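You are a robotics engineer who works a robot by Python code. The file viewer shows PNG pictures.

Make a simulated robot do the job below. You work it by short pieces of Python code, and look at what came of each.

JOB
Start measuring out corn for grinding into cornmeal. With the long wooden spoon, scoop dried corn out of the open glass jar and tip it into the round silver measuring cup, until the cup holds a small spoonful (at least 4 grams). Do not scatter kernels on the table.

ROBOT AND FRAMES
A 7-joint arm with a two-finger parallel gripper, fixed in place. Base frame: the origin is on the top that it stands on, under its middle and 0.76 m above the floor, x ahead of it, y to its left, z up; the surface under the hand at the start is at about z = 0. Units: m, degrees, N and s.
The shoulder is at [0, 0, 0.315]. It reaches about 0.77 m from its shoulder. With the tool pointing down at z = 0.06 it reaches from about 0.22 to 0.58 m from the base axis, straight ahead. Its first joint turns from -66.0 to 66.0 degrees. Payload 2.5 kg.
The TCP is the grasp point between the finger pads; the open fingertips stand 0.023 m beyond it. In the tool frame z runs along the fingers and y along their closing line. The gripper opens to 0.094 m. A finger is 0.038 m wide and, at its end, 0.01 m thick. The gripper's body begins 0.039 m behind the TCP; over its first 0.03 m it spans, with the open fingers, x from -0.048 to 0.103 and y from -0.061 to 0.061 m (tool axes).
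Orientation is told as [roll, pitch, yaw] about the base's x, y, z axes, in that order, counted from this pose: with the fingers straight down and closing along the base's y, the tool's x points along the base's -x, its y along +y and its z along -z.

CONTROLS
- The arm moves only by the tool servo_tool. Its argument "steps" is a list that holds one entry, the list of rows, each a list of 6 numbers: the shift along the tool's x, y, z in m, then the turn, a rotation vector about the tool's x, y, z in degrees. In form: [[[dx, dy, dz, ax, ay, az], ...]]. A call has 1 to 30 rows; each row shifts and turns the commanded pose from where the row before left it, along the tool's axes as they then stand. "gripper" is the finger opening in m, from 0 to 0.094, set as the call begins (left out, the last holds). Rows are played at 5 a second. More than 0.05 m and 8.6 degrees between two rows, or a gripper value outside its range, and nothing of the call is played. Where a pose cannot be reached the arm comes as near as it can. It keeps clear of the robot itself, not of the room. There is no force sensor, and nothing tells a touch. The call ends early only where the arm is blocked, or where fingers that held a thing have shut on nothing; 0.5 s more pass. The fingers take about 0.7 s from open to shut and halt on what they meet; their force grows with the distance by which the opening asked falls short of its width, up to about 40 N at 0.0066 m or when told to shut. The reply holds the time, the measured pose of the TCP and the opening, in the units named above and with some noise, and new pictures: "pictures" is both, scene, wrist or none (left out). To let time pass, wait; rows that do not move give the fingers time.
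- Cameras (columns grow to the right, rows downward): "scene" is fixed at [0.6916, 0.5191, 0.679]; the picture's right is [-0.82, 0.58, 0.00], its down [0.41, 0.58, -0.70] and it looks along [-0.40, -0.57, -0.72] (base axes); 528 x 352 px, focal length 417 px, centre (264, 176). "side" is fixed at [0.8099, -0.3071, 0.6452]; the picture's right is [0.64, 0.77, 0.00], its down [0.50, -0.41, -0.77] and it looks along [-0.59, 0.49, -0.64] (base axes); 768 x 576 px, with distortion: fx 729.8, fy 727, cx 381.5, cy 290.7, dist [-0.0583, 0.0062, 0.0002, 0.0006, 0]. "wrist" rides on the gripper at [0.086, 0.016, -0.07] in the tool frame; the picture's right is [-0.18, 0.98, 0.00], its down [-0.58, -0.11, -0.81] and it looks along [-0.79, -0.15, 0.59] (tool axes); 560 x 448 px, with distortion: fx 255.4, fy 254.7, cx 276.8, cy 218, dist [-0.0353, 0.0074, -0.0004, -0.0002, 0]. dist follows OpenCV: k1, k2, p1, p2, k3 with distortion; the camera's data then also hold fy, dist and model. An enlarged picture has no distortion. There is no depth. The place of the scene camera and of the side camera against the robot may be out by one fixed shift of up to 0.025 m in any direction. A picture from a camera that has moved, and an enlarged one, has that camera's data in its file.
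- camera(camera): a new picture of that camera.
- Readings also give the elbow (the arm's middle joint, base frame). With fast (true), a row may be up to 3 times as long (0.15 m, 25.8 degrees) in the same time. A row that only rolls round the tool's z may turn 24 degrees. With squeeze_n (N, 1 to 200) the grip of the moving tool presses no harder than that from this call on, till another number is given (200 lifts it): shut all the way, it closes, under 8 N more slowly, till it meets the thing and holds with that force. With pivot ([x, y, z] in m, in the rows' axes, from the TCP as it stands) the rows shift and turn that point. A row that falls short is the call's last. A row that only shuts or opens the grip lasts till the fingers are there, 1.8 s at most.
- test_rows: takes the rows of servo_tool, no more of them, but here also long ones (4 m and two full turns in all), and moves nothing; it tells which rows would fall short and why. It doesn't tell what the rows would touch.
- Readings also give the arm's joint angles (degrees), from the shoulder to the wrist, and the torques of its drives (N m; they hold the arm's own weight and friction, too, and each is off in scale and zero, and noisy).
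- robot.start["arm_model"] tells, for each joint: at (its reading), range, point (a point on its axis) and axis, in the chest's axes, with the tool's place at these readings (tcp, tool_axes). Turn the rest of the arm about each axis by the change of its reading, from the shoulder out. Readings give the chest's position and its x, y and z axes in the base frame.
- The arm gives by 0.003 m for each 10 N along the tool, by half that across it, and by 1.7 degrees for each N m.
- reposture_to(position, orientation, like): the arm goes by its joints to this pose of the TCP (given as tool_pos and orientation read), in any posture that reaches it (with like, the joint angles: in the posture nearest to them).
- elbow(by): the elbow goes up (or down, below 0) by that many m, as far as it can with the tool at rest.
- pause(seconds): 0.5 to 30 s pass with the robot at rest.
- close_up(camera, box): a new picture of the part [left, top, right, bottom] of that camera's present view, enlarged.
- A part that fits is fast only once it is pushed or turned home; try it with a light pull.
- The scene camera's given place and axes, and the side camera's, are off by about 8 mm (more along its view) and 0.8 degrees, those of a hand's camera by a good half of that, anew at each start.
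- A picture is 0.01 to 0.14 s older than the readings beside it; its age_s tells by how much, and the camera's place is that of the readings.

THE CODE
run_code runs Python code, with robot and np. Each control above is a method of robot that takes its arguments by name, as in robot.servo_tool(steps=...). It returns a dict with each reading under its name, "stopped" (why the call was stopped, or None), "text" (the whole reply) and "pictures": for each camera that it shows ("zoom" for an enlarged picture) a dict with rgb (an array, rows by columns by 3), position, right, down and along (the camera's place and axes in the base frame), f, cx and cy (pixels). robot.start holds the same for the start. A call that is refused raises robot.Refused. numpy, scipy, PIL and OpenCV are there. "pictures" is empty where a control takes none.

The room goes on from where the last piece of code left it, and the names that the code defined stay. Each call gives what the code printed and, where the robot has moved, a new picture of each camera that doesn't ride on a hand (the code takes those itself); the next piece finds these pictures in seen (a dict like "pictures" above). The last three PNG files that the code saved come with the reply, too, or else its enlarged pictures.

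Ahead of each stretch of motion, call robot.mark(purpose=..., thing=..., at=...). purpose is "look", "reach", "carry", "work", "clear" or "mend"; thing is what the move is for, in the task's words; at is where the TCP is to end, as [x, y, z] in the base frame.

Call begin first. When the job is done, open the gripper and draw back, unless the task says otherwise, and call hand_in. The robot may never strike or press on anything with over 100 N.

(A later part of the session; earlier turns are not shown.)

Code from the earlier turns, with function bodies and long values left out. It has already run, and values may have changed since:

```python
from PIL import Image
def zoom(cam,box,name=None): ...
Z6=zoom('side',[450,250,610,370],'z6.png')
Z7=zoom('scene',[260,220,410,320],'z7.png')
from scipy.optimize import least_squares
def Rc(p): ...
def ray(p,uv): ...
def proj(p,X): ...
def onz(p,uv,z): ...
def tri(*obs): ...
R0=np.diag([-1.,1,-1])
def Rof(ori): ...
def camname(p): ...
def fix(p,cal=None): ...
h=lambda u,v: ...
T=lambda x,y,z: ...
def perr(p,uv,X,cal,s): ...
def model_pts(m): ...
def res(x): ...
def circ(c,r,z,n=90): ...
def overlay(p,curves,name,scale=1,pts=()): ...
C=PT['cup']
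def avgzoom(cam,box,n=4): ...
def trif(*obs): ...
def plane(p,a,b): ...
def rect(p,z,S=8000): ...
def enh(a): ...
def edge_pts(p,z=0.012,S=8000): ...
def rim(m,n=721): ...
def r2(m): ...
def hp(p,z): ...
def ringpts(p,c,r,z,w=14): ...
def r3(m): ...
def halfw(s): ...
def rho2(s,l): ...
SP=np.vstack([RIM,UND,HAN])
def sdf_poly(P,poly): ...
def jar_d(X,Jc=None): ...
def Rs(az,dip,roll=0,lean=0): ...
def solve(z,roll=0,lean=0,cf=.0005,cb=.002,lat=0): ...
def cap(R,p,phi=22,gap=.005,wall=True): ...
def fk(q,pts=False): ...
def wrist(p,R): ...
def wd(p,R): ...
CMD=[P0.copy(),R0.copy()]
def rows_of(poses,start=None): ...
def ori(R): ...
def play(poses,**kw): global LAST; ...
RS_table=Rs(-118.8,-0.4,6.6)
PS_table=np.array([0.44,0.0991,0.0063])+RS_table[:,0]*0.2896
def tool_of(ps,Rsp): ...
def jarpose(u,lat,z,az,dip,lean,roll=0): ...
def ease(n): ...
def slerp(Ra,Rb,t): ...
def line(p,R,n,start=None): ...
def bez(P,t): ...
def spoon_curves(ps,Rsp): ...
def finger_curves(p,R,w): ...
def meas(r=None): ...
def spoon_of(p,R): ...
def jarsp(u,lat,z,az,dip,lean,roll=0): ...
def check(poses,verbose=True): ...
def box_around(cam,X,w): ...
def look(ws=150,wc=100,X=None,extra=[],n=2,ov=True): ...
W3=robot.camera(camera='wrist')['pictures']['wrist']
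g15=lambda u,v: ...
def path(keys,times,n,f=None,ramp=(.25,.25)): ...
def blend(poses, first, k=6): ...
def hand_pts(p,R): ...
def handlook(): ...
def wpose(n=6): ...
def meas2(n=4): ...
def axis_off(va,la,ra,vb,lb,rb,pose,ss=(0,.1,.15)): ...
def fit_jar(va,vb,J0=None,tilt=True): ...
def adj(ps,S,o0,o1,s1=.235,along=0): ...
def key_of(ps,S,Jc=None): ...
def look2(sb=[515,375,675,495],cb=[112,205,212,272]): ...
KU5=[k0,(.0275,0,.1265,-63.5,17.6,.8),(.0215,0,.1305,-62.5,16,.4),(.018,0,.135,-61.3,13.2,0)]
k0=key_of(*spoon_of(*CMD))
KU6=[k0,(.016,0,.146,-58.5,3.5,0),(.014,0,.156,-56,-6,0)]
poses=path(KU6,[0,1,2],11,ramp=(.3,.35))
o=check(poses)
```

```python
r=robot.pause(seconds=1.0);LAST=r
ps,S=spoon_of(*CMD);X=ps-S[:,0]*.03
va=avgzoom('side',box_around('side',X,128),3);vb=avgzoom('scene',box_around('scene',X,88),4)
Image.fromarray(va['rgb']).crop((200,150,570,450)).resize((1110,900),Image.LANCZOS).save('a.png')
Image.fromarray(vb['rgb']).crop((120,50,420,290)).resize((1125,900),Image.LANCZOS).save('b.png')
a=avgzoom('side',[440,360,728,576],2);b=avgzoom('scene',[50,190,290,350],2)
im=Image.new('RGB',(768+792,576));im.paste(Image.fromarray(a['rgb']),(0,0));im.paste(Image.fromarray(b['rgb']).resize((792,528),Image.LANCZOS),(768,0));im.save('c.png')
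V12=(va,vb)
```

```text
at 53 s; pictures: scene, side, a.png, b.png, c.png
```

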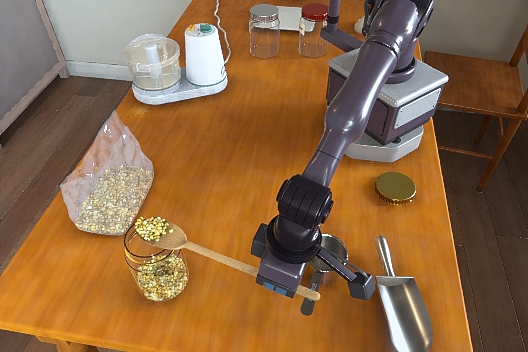

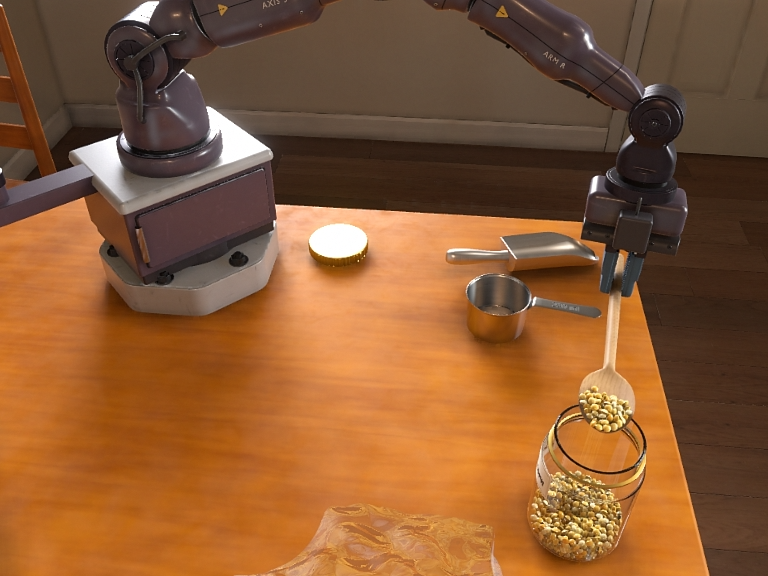

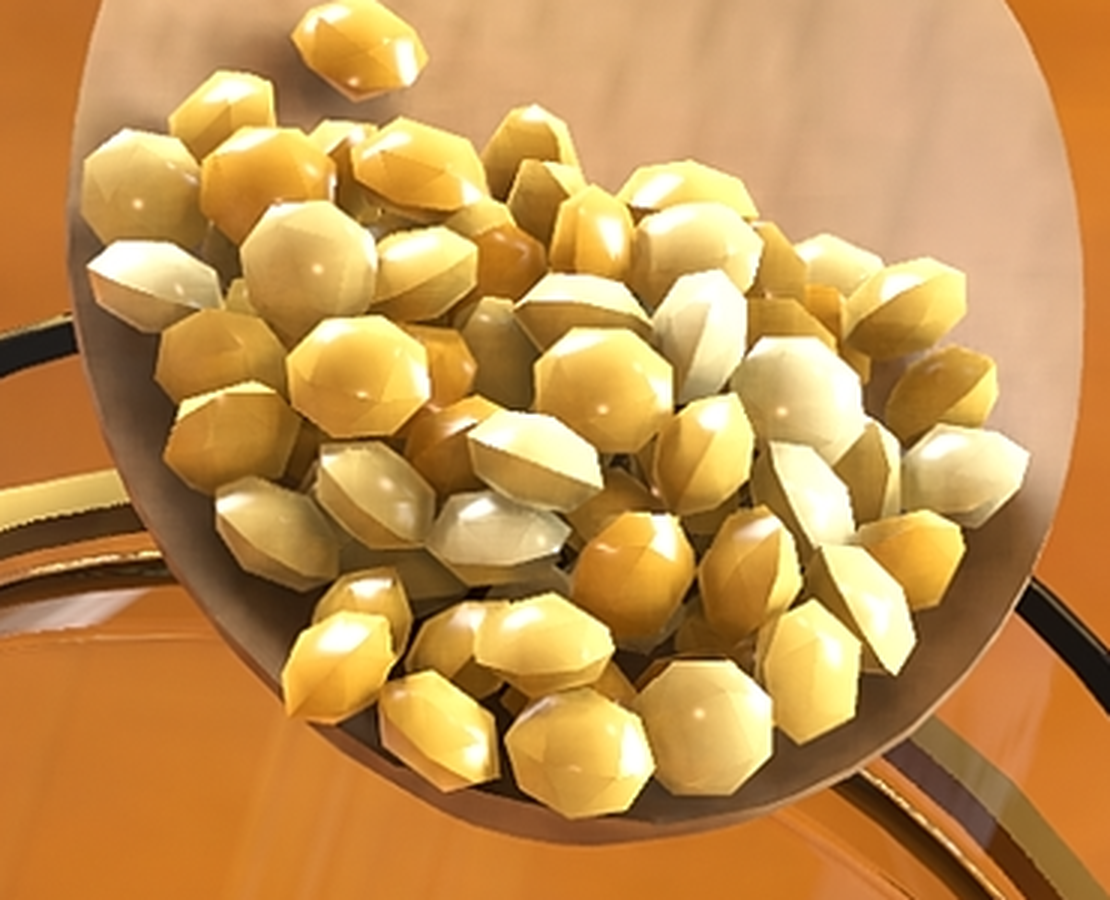

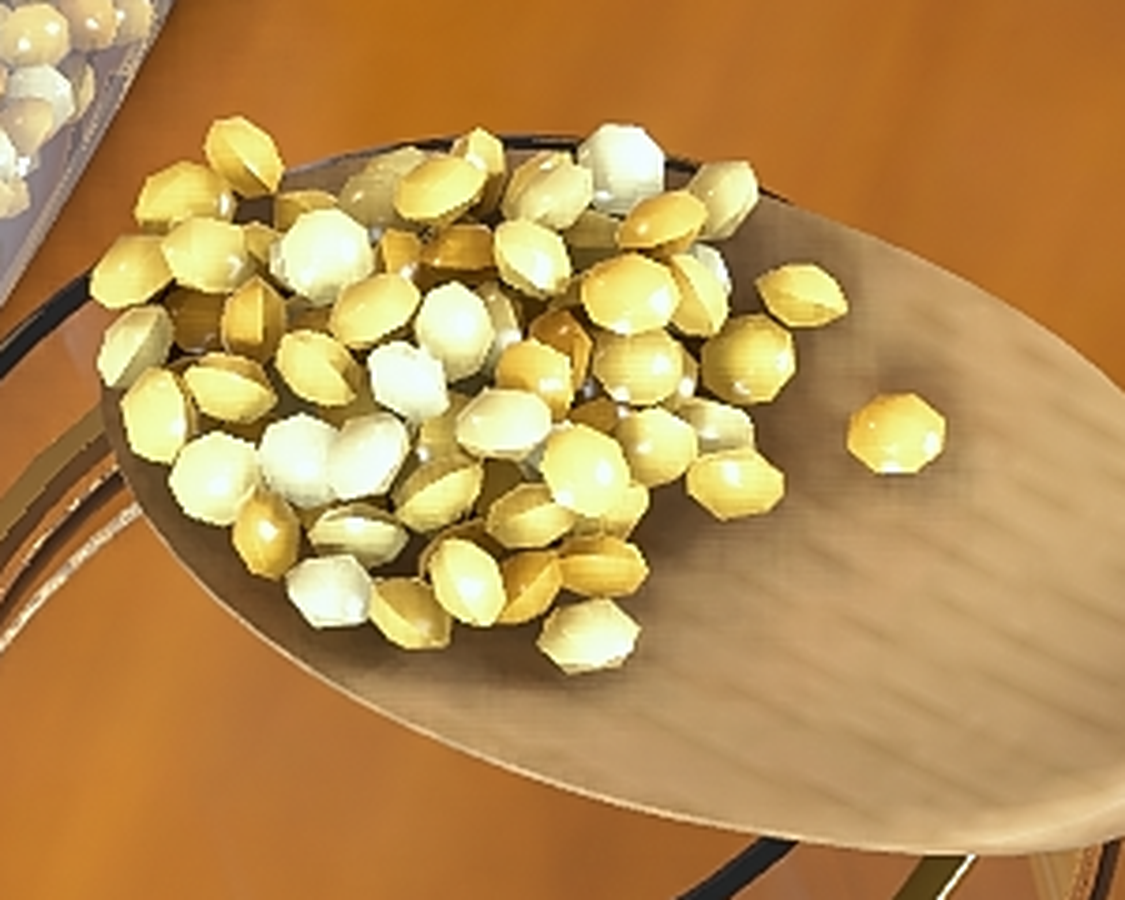

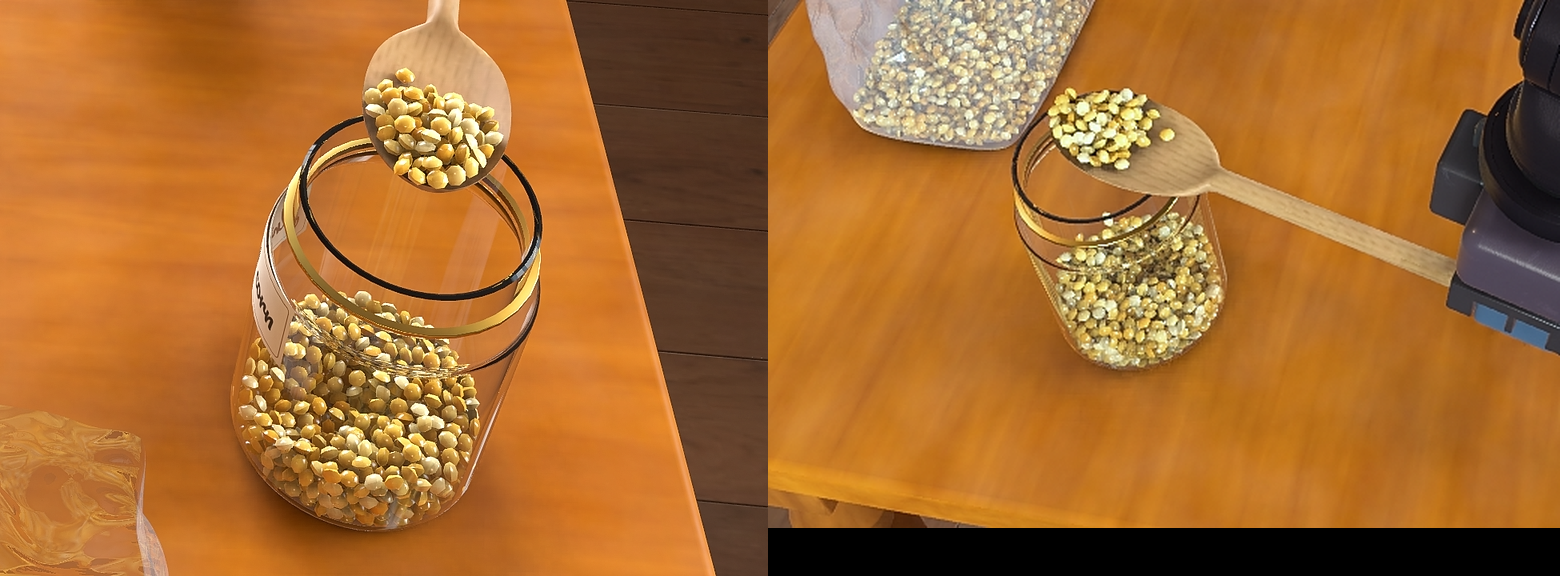

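```python
o1=[(78,200),(388,225),(215,113),(250,314),(100,153),(330,143),(130,280),(345,290),(372,182),(160,120)]
o2=[(150,103),(311,122),(222,48),(240,183),(170,66),(285,72),(170,155),(295,160)]
s4=least_squares(lambda m:np.array([np.linalg.norm(onz(fix(p),uv,m[2])[:2]-m[:2])-m[3] for p,l in ((Z6,o1),(Z7,o2)) for uv in l])*1e3,[*C,.04]);print(s4.x,np.std(s4.fun))
C=s4.x[:3].copy()
print('scoop',trif((Z6,(318,42)),(Z7,(408,200))),trif((Z6,(8,38)),(Z7,(424,66))),onz(fix(Z6),(712,40),.015))
CPROF=np.array([(0,.002),(.036,.002),(.038,C[2]),(.040,C[2]),(.038,0),(0,0)])
def cupsp(u,lat,z,az,dip,lean,roll=0): return C*[1,1,0]+Rs(az,0)@[u,lat,z],Rs(az,dip,roll,lean)
def check2(poses):
    out=[]
    for p,R in poses:
        ps,S=spoon_of(p,R);X=SP@S.T+ps
        out.append([*ps,jar_d(X).min(),sdf_poly(np.c_[np.linalg.norm(X[:,:2]-C[:2],axis=1),X[:,2]],CPROF).min(),(p+R@[.019,0,.023])[2],(ps-S[:,0]*.295)[2],wd(p,R)])
    out=np.array(out);print(out);return out
KP=[(.017,0,.078,-80,0,0),(.018,0,.066,-80,7,0),(.018,0,.054,-80,17,0),(.017,0,.041,-80,30,0),(.014,0,.030,-80,43,0),(.009,0,.025,-80,55,0),(.005,0,.026,-80,64,0)]
a,Sa=spoon_of(*CMD);b,Sb=cupsp(*KP[0])
def mj(n): t=np.arange(1,n+1)/n; return t**3*(10-15*t+6*t*t)
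carry=[tool_of(bez([a,a*.65+b*.35+[0,0,.045],a*.12+b*.88+[0,0,.045],b],t),Rs(-56-24*t,-6+6*t**4)) for t in (mj(29)+ease(29))/2]
check2(carry)
pour=path(KP,[0,.8,1.7,2.9,4.1,5.2,6],26,f=lambda *k:tool_of(*cupsp(*k)),ramp=(.12,.2))
check2(pour)
print(robot.test_rows(steps=[rows_of(carry)])['text'],robot.test_rows(steps=[rows_of(carry[2::3]+pour[1::2])])['text'])
```

```text
[0.3618 0.2344 0.0527 0.0396] 0.21465524342729814
scoop (array([0.3175, 0.3161, 0.0405]), array([0.0006, 0.0006])) (array([0.2491, 0.2614, 0.0297]), array([0.0018, 0.0018])) [0.3668 0.4329 0.015 ]
[[0.6185 0.0785 0.1561 0.0089 0.1295 0.1248 0.1253 0.5616]
 [0.6168 0.0794 0.1564 0.0093 0.1288 0.1251 0.1256 0.5613]
 [0.6137 0.0811 0.157  0.01   0.1274 0.1257 0.1261 0.5608]
 [0.6091 0.0836 0.1577 0.0111 0.1254 0.1264 0.1269 0.5601]
 [0.6029 0.0871 0.1585 0.0127 0.1227 0.1272 0.1277 0.5591]
 [0.5949 0.0915 0.1593 0.0149 0.1194 0.128  0.1285 0.5579]
 [0.5851 0.0968 0.1599 0.018  0.1157 0.1286 0.1291 0.5565]
 [0.5736 0.1031 0.1602 0.0224 0.1116 0.1289 0.1293 0.555 ]
 [0.5604 0.1103 0.1599 0.0291 0.1075 0.1286 0.1291 0.5534]
 [0.5458 0.1184 0.1589 0.0392 0.1037 0.1277 0.1282 0.5519]
 [0.5299 0.1271 0.1571 0.0532 0.1    0.126  0.1266 0.5506]
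 [0.5131 0.1363 0.1545 0.0695 0.0954 0.1236 0.1242 0.5497]
 [0.4959 0.1457 0.1509 0.0873 0.0899 0.1204 0.121  0.5492]
 [0.4785 0.1552 0.1465 0.1057 0.0837 0.1165 0.1172 0.5492]
 [0.4616 0.1645 0.1413 0.1232 0.0771 0.1121 0.1129 0.5498]
 [0.4454 0.1734 0.1355 0.1398 0.0705 0.1073 0.1083 0.5508]
 [0.4304 0.1816 0.1291 0.155  0.0641 0.1023 0.1035 0.5521]
 [0.4169 0.189  0.1225 0.1689 0.0577 0.0974 0.0989 0.5536]
 [0.4051 0.1955 0.1157 0.1813 0.0517 0.0927 0.0946 0.5552]
 [0.395  0.2011 0.1091 0.1921 0.046  0.0884 0.0907 0.5567]
 [0.3867 0.2056 0.1028 0.2011 0.0403 0.0846 0.0874 0.558 ]
 [0.3801 0.2092 0.097  0.2084 0.0349 0.0814 0.0846 0.559 ]
 [0.375  0.212  0.0919 0.214  0.0302 0.0788 0.0824 0.5598]
 [0.3712 0.2141 0.0875 0.2182 0.0261 0.0768 0.0808 0.5603]
 [0.3685 0.2156 0.0839 0.2211 0.0229 0.0753 0.0796 0.5607]
 [0.3667 0.2166 0.0812 0.2231 0.0204 0.0742 0.0788 0.5609]
 [0.3656 0.2172 0.0793 0.2243 0.0188 0.0735 0.0783 0.561 ]
 [0.365  0.2175 0.0783 0.225  0.0179 0.0731 0.0781 0.5611]
 [0.3648 0.2176 0.078  0.2252 0.0176 0.073  0.078  0.5611]]
[[0.3648 0.2176 0.0776 0.2251 0.0174 0.0735 0.0786 0.5606]
 [0.3648 0.2174 0.0756 0.2249 0.0163 0.076  0.0818 0.5579]
 [0.3649 0.217  0.0719 0.2246 0.0146 0.0813 0.0887 0.5524]
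 [0.3649 0.2167 0.0678 0.2243 0.0129 0.0882 0.0975 0.5456]
 [0.3649 0.2166 0.0639 0.2242 0.0116 0.0962 0.1075 0.5383]
 [0.3649 0.2166 0.0601 0.224  0.0107 0.1057 0.1192 0.53  ]
 [0.3649 0.2166 0.0565 0.2238 0.0101 0.1157 0.1314 0.5213]
 [0.3649 0.2167 0.0532 0.2237 0.0097 0.1254 0.1432 0.5127]
 [0.3649 0.2168 0.05   0.2235 0.0095 0.1347 0.1546 0.5045]
 [0.3649 0.217  0.047  0.2235 0.0093 0.1439 0.1657 0.4964]
 [0.3648 0.2173 0.0441 0.2235 0.0094 0.1529 0.1767 0.4884]
 [0.3648 0.2176 0.0413 0.2235 0.0095 0.1618 0.1873 0.4805]
 [0.3647 0.218  0.0385 0.2235 0.0097 0.1703 0.1977 0.4728]
 [0.3646 0.2186 0.0357 0.2237 0.0099 0.1785 0.2075 0.4654]
 [0.3645 0.2193 0.0331 0.2239 0.0101 0.1865 0.2171 0.4582]
 [0.3643 0.2202 0.0309 0.2242 0.0106 0.1944 0.2266 0.4514]
 [0.3642 0.2211 0.0291 0.2245 0.0115 0.2024 0.2361 0.4448]
 [0.364  0.2222 0.0274 0.2249 0.0117 0.21   0.245  0.4388]
 [0.3637 0.2235 0.026  0.2254 0.012  0.2174 0.2537 0.4331]
 [0.3635 0.2249 0.0251 0.2259 0.0125 0.2249 0.2624 0.4278]
 [0.3633 0.2262 0.025  0.2264 0.0129 0.2327 0.2712 0.4229]
 [0.363  0.2274 0.0251 0.2268 0.0133 0.2398 0.2793 0.4186]
 [0.3629 0.2285 0.0254 0.2271 0.0136 0.2452 0.2854 0.4156]
 [0.3627 0.2291 0.0258 0.2273 0.0138 0.2487 0.2892 0.4138]
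 [0.3627 0.2294 0.026  0.2274 0.0139 0.2502 0.2909 0.413 ]
 [0.3627 0.2295 0.026  0.2274 0.0139 0.2504 0.2911 0.4129]]
every row is in reach every row is in reach
at 53 s; pictures: scene, side
```

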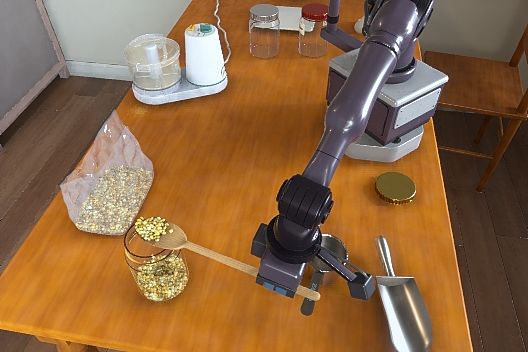

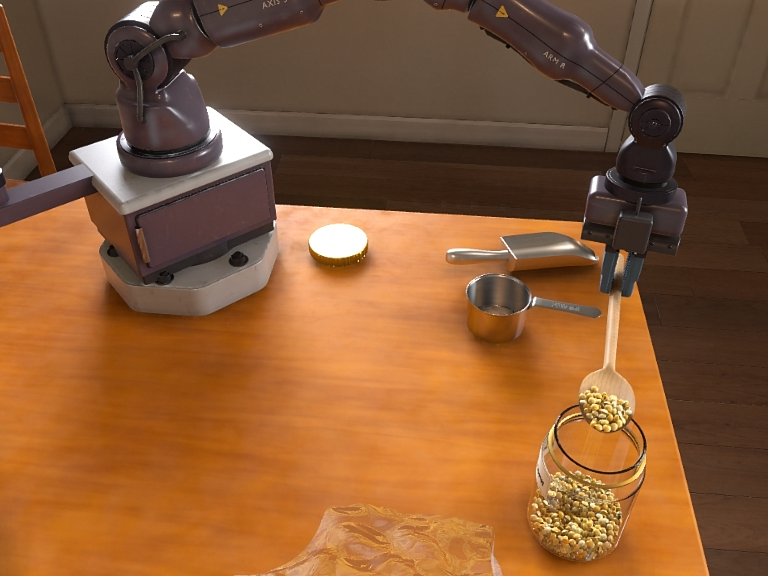

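```python
AZ=-86
KP=[(.017,0,.078,AZ,0,0),(.017,0,.065,AZ,7,0),(.017,0,.053,AZ,17,0),(.016,0,.040,AZ,30,0),(.013,0,.029,AZ,43,0),(.008,0,.025,AZ,55,0),(.004,0,.026,AZ,64,0)]
b,Sb=cupsp(*KP[0])
carry=[tool_of(bez([a,a*.65+b*.35+[0,0,.045],a*.12+b*.88+[0,0,.045],b],t),Rs(-56+(AZ+56)*t,-6+6*t**4)) for t in (mj(29)+ease(29))/2]
import io,contextlib
with contextlib.redirect_stdout(io.StringIO()): o=check2(carry)
print(o.min(0),o.max(0));tx=robot.test_rows(steps=[rows_of(carry)])['text'];print(tx)
assert 'every row' in tx and o[:,3:5].min()>.008
robot.mark(purpose='carry',thing='spoonful of dried corn to the round silver measuring cup',at=carry[-1][0].tolist())
r=play(carry)
V13=look(140,100)
```

```text
[0.363  0.0785 0.078  0.0089 0.0176 0.073  0.078  0.5579] [0.6185 0.2174 0.1602 0.225  0.1296 0.1289 0.1293 0.5767]
every row is in reach
t 58.9 pos [0.3511, 0.4498, 0.0956] err [ 0.0005 -0.001  -0.0009] ori [-0.1, -1.9, -86.6] oerr [ 0.01 -0.35  0.14] open 0.0112 q [-55.9, 72.7, -9.1, 44.6, 8.4, 64.7, 135.9] tq [0.36, -9.81, -0.09, -5.02, 0.07, 0.05, -0.01] stopped None
at 59 s; pictures: scene, side, a.png, b.png
```

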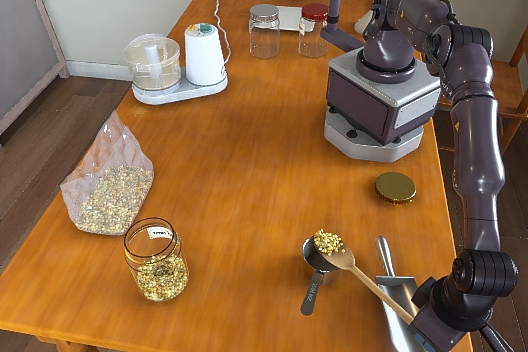

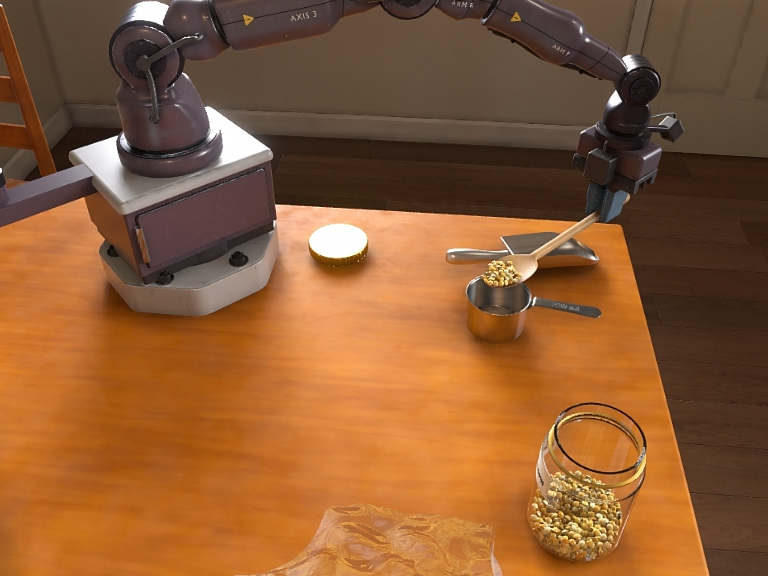

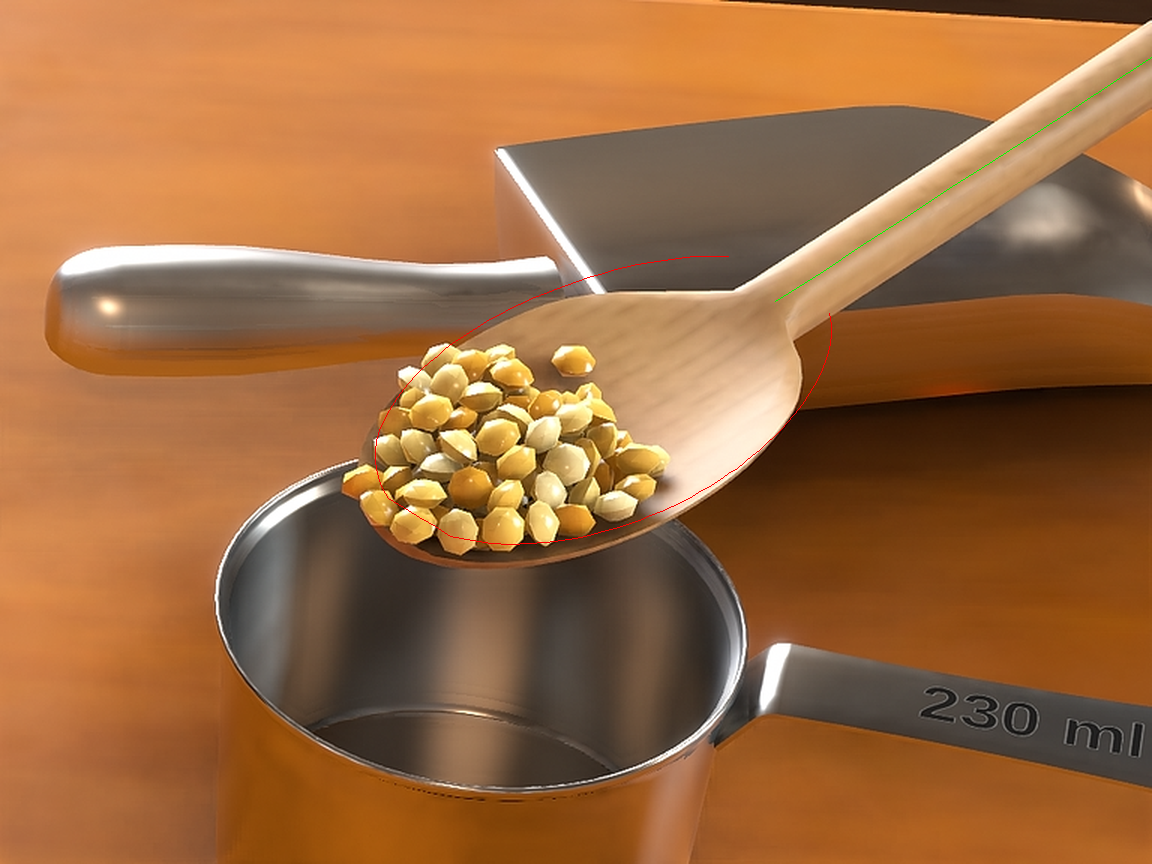

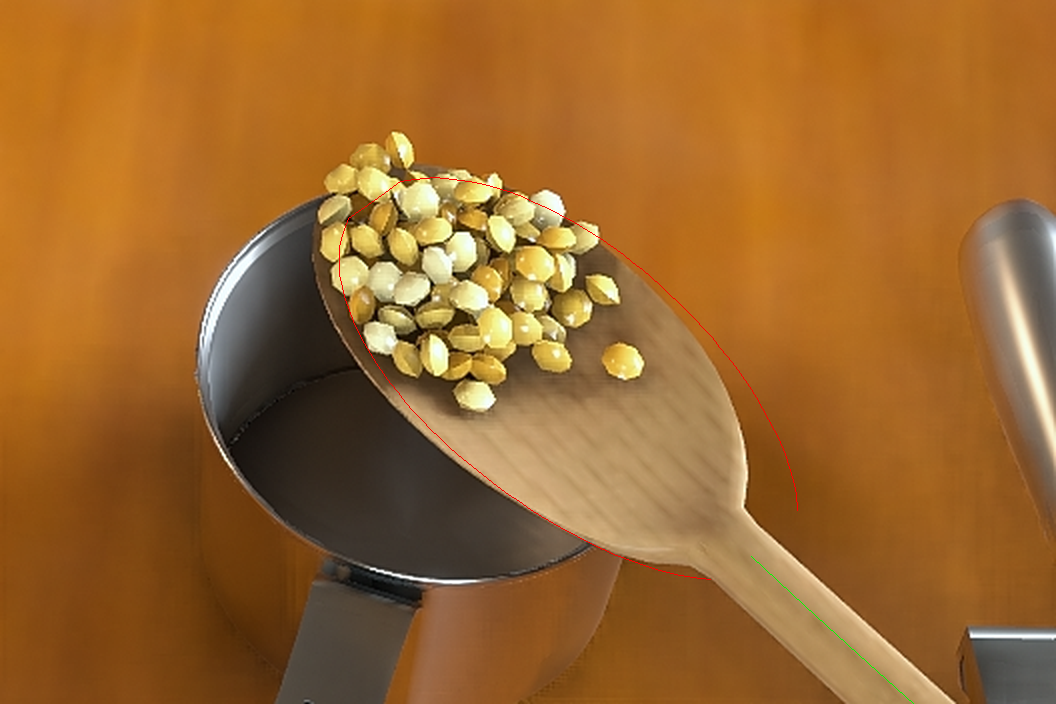

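```python
KP2=[KP[0]]+[(k[0]-.004,*k[1:]) for k in KP[1:]]
pour=path(KP2,[0,.8,1.7,2.9,4.1,5.2,6],28,f=lambda *k:tool_of(*cupsp(*k)),ramp=(.12,.2))
with contextlib.redirect_stdout(io.StringIO()): o=check2(pour)
print(o.min(0),o.max(0));tx=robot.test_rows(steps=[rows_of(pour)])['text'];print(tx)
assert 'every row' in tx and o[:,3:5].min()>.005
robot.mark(purpose='work',thing='tip the corn into the round silver measuring cup',at=pour[-1][0].tolist())
r=play(pour)
V14=look(140,100,X=C*[1,1,.7],ov=False)
Image.fromarray(robot.camera(camera='wrist')['pictures']['wrist']['rgb']).save('c.png')
```

```text
[0.3618 0.2176 0.025  0.2251 0.0059 0.0733 0.0784 0.4074] [0.363  0.2344 0.0777 0.2291 0.0174 0.2504 0.2911 0.5764]
every row is in reach
t 64.6 pos [0.3592, 0.3195, 0.2452] err [-0.0005 -0.0007  0.001 ] ori [-0.7, 62.4, -86.6] oerr [ 0.06 -0.05 -0.18] open 0.0112 q [14.8, 49.9, 52.7, 105.5, 51.6, 28.5, 60.4] tq [0.19, -5.5, 3.4, -3.66, 0.59, 0.43, -0.11] stopped None
at 65 s; pictures: scene, side, a.png, b.png, c.png
```

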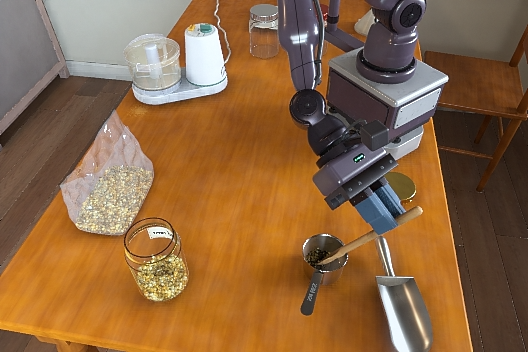

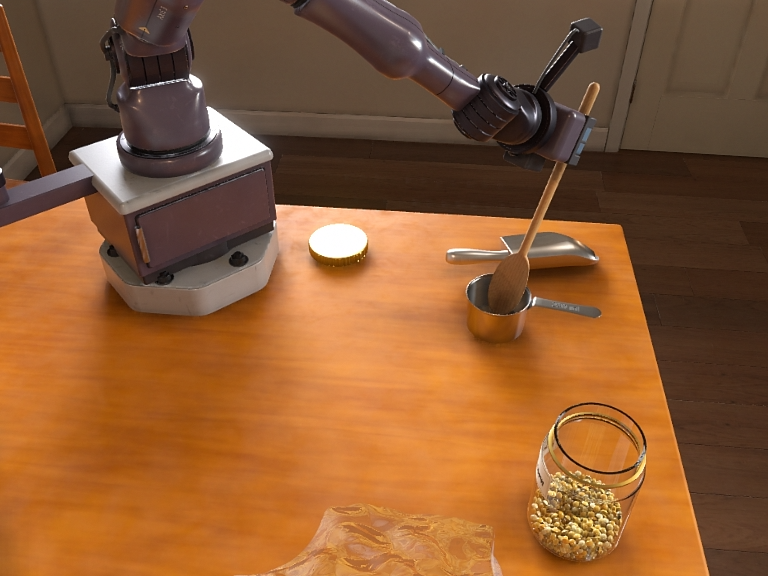

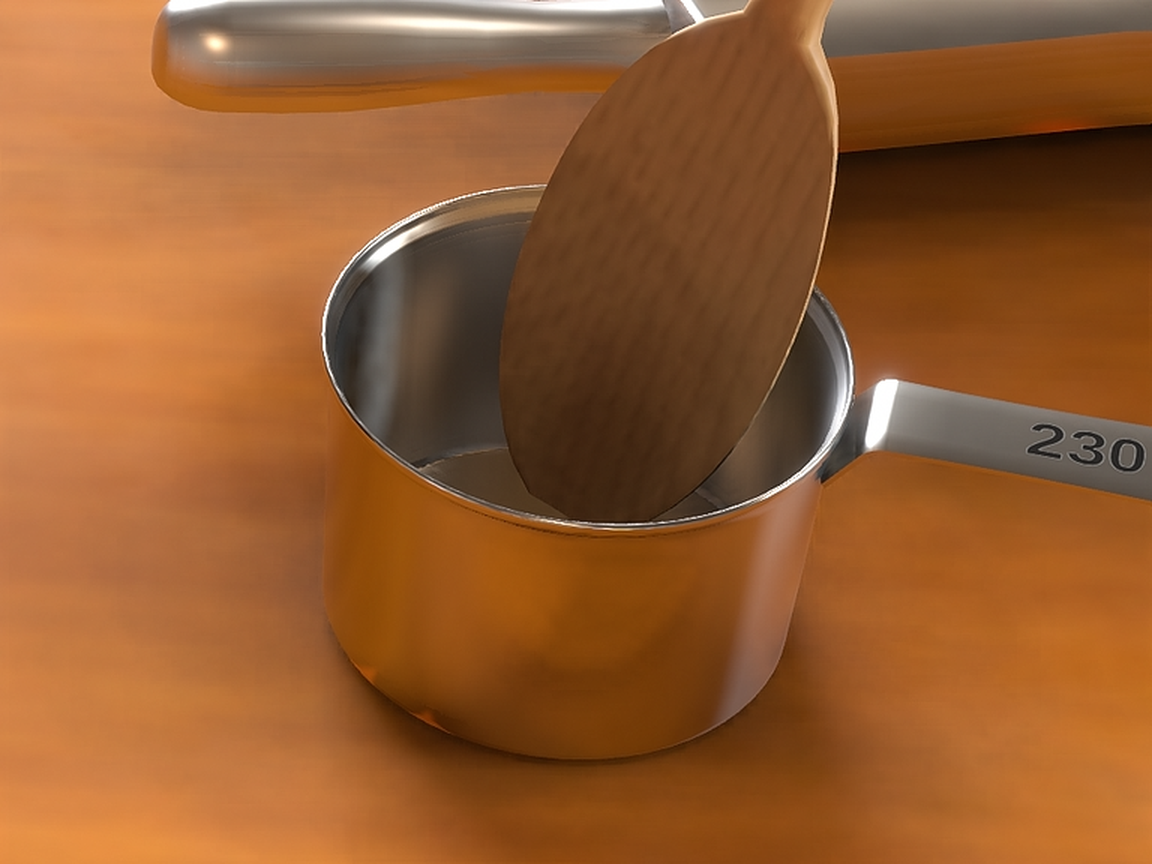

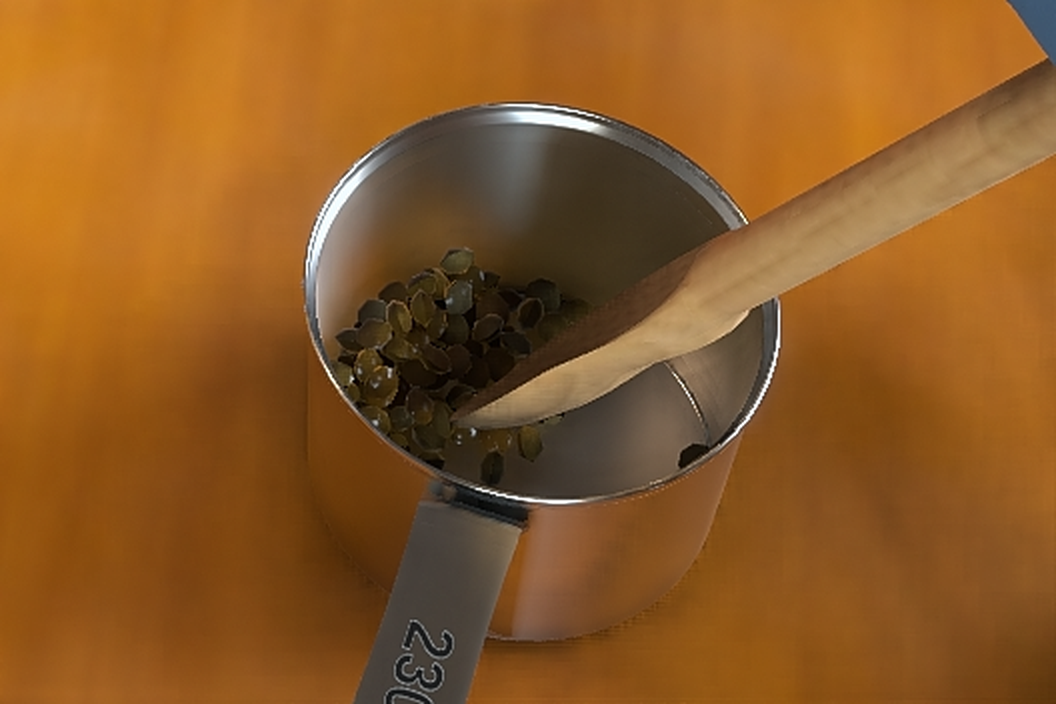

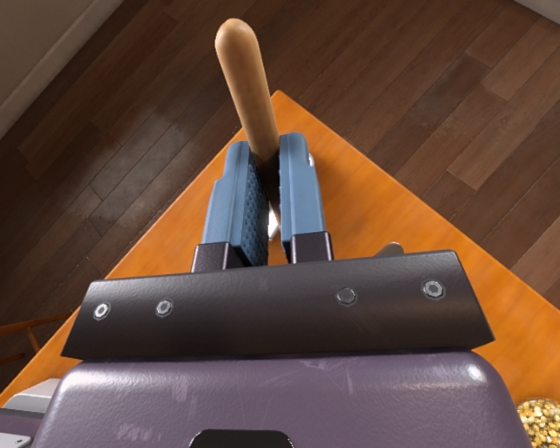

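```python
sa=lambda u,v:(200+(u+.5)/3-.5,150+(v+.5)/3-.5);sb=lambda u,v:(120+(u+.5)/3.75-.5,50+(v+.5)/3.75-.5)
pairs=[((340,665),(243,157)),((437,730),(183,197)),((580,752),(130,270)),((704,727),(135,345)),((808,670),(157,413)),((862,607),(213,477)),((908,558),(265,533)),((965,475),(328,592)),((360,48),(896,433)),((155,285),(620,167)),((140,188),(723,197)),((800,397),(367,455)),((603,388),(453,330)),((700,335),(503,423)),((545,642),(207,253)),((905,308),(467,580))]
ps,S=jarsp(*KU6[-1]);KX=[]
for a_,b_ in pairs:
    X,e=trif((V12[0],sa(*a_)),(V12[1],sb(*b_)));KX.append(S.T@(X-ps)*1e3);print(KX[-1].round(1),(e[0]*1e3).round(1))
KX=np.array(KX);print('spacing',np.linalg.norm(np.diff(KX[:8],axis=0),axis=1))
print('kernel size mm',140/3/V12[0]['f']*((ps-fix(V12[0])['position'])@V12[0]['along'])*1e3)
Wn=robot.camera(camera='wrist')['pictures']['wrist']
im=Image.new('RGB',(1200,800));im.paste(Image.fromarray(W3['rgb']).crop((180,0,330,200)).resize((600,800),Image.LANCZOS),(0,0));im.paste(Image.fromarray(Wn['rgb']).crop((180,0,330,200)).resize((600,800),Image.LANCZOS),(600,0));im.save('a.png')
Rp=Rs(-118.8,-1.0,6.0)@R0;Pp=np.array([.4125,.0508,.0256])
a,Sa=spoon_of(*CMD);b,Sb=spoon_of(Pp+[0,0,.008],Rp)
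back=[tool_of(bez([a,a+[0,0,.15],a*.7+b*.3+[0,0,.1],b+[0,0,.09],b],t),slerp(Sa,Sb,np.clip(t/.92,0,1)**2*(3-2*np.clip(t/.92,0,1)))) for t in ease(25)]
o=check2(back);print(np.array([p for p,R in back]));print(robot.test_rows(steps=[rows_of(back)])['text'],np.abs(np.array(rows_of(back))).max(0))
```

```text
[-0.7 -9.8  7. ] 0.2
[ 1.5 -5.3  6.5] 0.3
[1.2 1.3 6.7] 0.1
[-2.5  6.6  6.7] 0.2
[-7.1 11.   7.3] 0.2
[-13.   13.5   6.6] 0.1
[-18.1  15.5   5.8] 0.2
[-24.4  17.9   6. ] 0.1
[-50.5 -10.9   2.3] 0.2
[-24.2 -19.8   6.9] 0.2
[-31.6 -20.9   6.3] 0.1
[-22.8   9.6  10. ] 0.2
[-22.   -0.4   9.4] 1.5
[-28.5   4.1   8.3] 1.5
[-3.6 -1.   8.6] 0.2
[-33.1  14.5   8. ] 0.2
spacing [4.9876 6.5796 6.4288 6.4576 6.3654 5.5638 6.8263]
kernel size mm 6.503800053043913
[[ 0.3618  0.2344  0.0288  0.2291  0.013   0.2532  0.2939  0.4075]
 [ 0.3618  0.2341  0.0365  0.229   0.0157  0.2608  0.3015  0.4078]
 [ 0.3616  0.2333  0.048   0.2286  0.0207  0.2717  0.3123  0.4086]
 [ 0.3613  0.231   0.0617  0.2277  0.0279  0.284   0.3245  0.4102]
 [ 0.3606  0.2267  0.0762  0.2259  0.0355  0.2959  0.336   0.4127]
 [ 0.3595  0.2194  0.0901  0.2231  0.0431  0.3053  0.3449  0.416 ]
 [ 0.3577  0.2083  0.1022  0.2197  0.0511  0.3105  0.3492  0.4197]
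 [ 0.3553  0.1929  0.1118  0.2157  0.0596  0.3102  0.3476  0.4236]
 [ 0.3521  0.1729  0.1184  0.2112  0.0699  0.3034  0.339   0.4269]
 [ 0.3482  0.1481  0.1219  0.2067  0.0822  0.2899  0.3229  0.4292]
 [ 0.3436  0.119   0.1223  0.203   0.0949  0.2699  0.2998  0.43  ]
 [ 0.3385  0.0865  0.12    0.2008  0.1065  0.2446  0.2709  0.4291]
 [ 0.333   0.0516  0.1152  0.2004  0.1125  0.2155  0.2379  0.4268]
 [ 0.3273  0.0158  0.1084  0.1996  0.1077  0.1846  0.203   0.4236]
 [ 0.3218 -0.0194  0.1     0.1823  0.0962  0.1539  0.1686  0.4205]
 [ 0.3166 -0.0522  0.0903  0.1681  0.0946  0.125   0.1364  0.418 ]
 [ 0.312  -0.0814  0.0798  0.1628  0.1074  0.0991  0.1079  0.4164]
 [ 0.3082 -0.1058  0.0686  0.1635  0.1258  0.0769  0.0837  0.4157]
 [ 0.3052 -0.1248  0.0572  0.1669  0.1432  0.0586  0.0642  0.4154]
 [ 0.303  -0.1384  0.046   0.171   0.1569  0.0442  0.0492  0.4152]
 [ 0.3017 -0.147   0.0356  0.1745  0.1658  0.0332  0.0381  0.4149]
 [ 0.3009 -0.1517  0.0264  0.1766  0.1706  0.0241  0.029   0.4155]
 [ 0.3006 -0.1536  0.0192  0.1775  0.1728  0.0168  0.0217  0.4167]
 [ 0.3005 -0.1541  0.0144  0.1778  0.1734  0.0121  0.017   0.4177]
 [ 0.3005 -0.1542  0.0128  0.1778  0.1735  0.0104  0.0153  0.4182]]
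[[0.3597 0.3202 0.247 ]
 [0.3598 0.3203 0.2546]
 [0.36   0.3205 0.2656]
 [0.3605 0.3208 0.2783]
 [0.3614 0.3212 0.2908]
 [0.3629 0.3213 0.3012]
 [0.3652 0.3206 0.308 ]
 [0.3684 0.3182 0.3096]
 [0.3726 0.313  0.3053]
 [0.3778 0.304  0.2946]
 [0.3839 0.2901 0.2776]
 [0.3904 0.2708 0.2553]
 [0.3969 0.2463 0.2292]
 [0.4029 0.2175 0.201 ]
 [0.4079 0.1863 0.1725]
 [0.4117 0.1549 0.1453]
 [0.4142 0.1257 0.1207]
 [0.4153 0.1005 0.0993]
 [0.4154 0.0807 0.0816]
 [0.4148 0.0667 0.0674]
 [0.4136 0.0579 0.0564]
 [0.4129 0.0533 0.0473]
 [0.4126 0.0513 0.04  ]
 [0.4125 0.0508 0.0353]
 [0.4125 0.0508 0.0336]]
every row is in reach [0.0348 0.0153 0.0218 2.251  6.1211 2.5318]
at 65 s; pictures: scene, side, a.png
```

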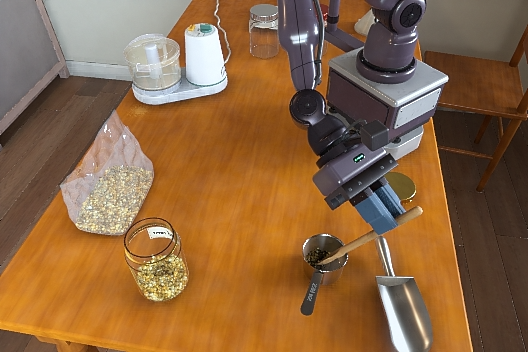

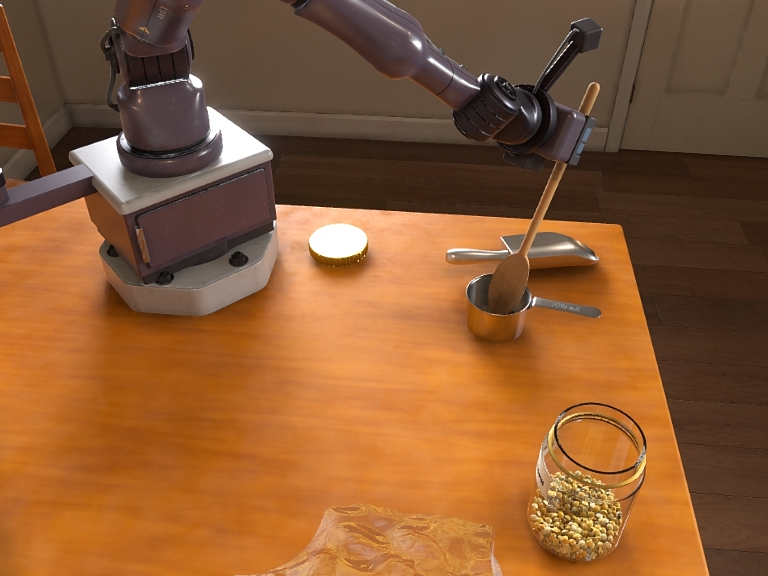

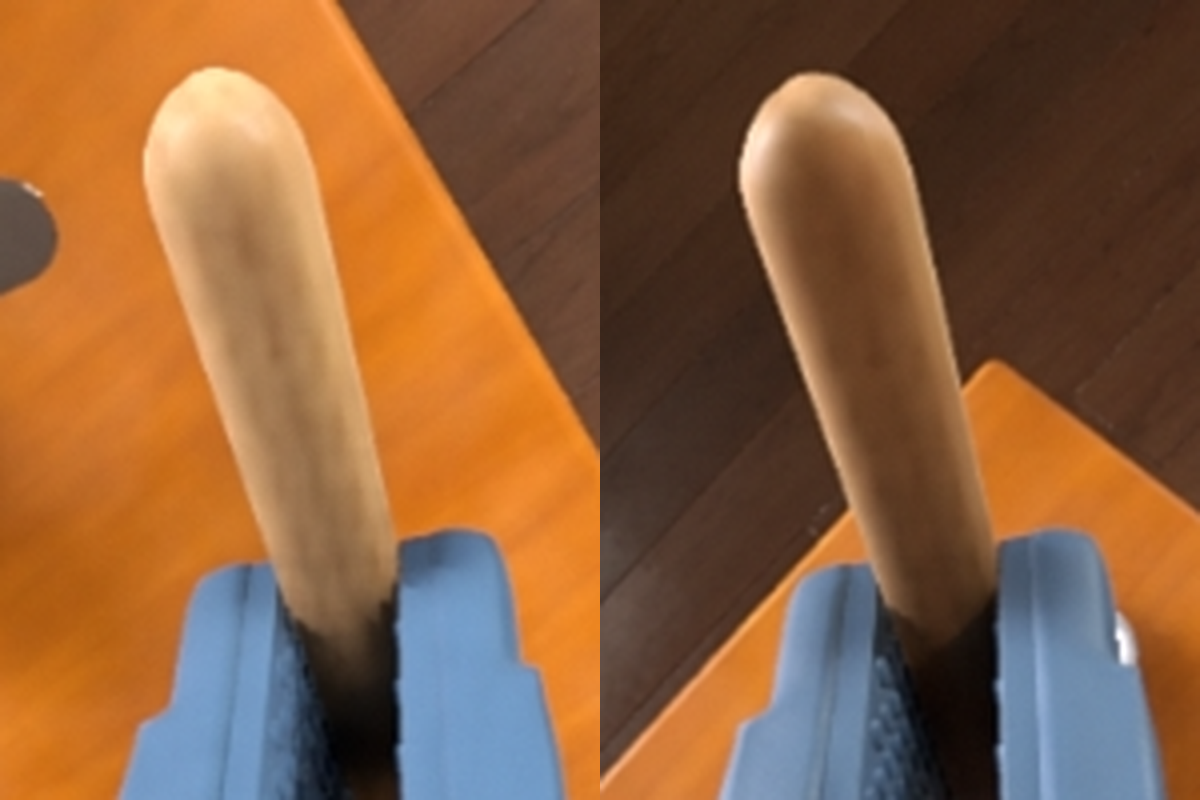

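```python
Rp=Rs(-118.8,-1.5,6.0)@R0
a,Sa=spoon_of(*CMD);b,Sb=spoon_of(Pp+[0,0,.007],Rp)
back=[tool_of(bez([a,a+[0,0,.15],a*.7+b*.3+[0,0,.1],b+[0,0,.09],b],t),slerp(Sa,Sb,np.clip(t/.92,0,1)**2*(3-2*np.clip(t/.92,0,1)))) for t in ease(26)]
tx=robot.test_rows(steps=[rows_of(back)])['text'];print(tx);assert 'every row' in tx
robot.mark(purpose='carry',thing='long wooden spoon',at=Pp.tolist())
r=play(back)
va=avgzoom('side',[180,300,490,530],2)
overlay(va,spoon_curves(PS_table+[0,0,.001],RS_table)+spoon_curves(PS_table+[0,0,.009],RS_table),'a.png',1.5)
vb=avgzoom('scene',box_around('scene',C*[1,1,.6],88),4)
Image.fromarray((255*(vb['rgb']/255.)**.7).astype(np.uint8)).resize((1320,880),Image.LANCZOS).save('b.png')
```

```text
every row is in reach
t 70.1 pos [0.4126, 0.049, 0.0323] err [ 0.0001 -0.0018 -0.0003] ori [6.3, -1.7, -118.7] oerr [-0.3  -0.19 -0.12] open 0.0112 q [-14.4, 54.6, -7.0, 102.4, 1.6, 19.3, 127.7] tq [0.61, -7.02, 0.15, -3.1, 0.04, -0.02, -0.14] stopped None
at 70 s; pictures: scene, side, a.png, b.png
```

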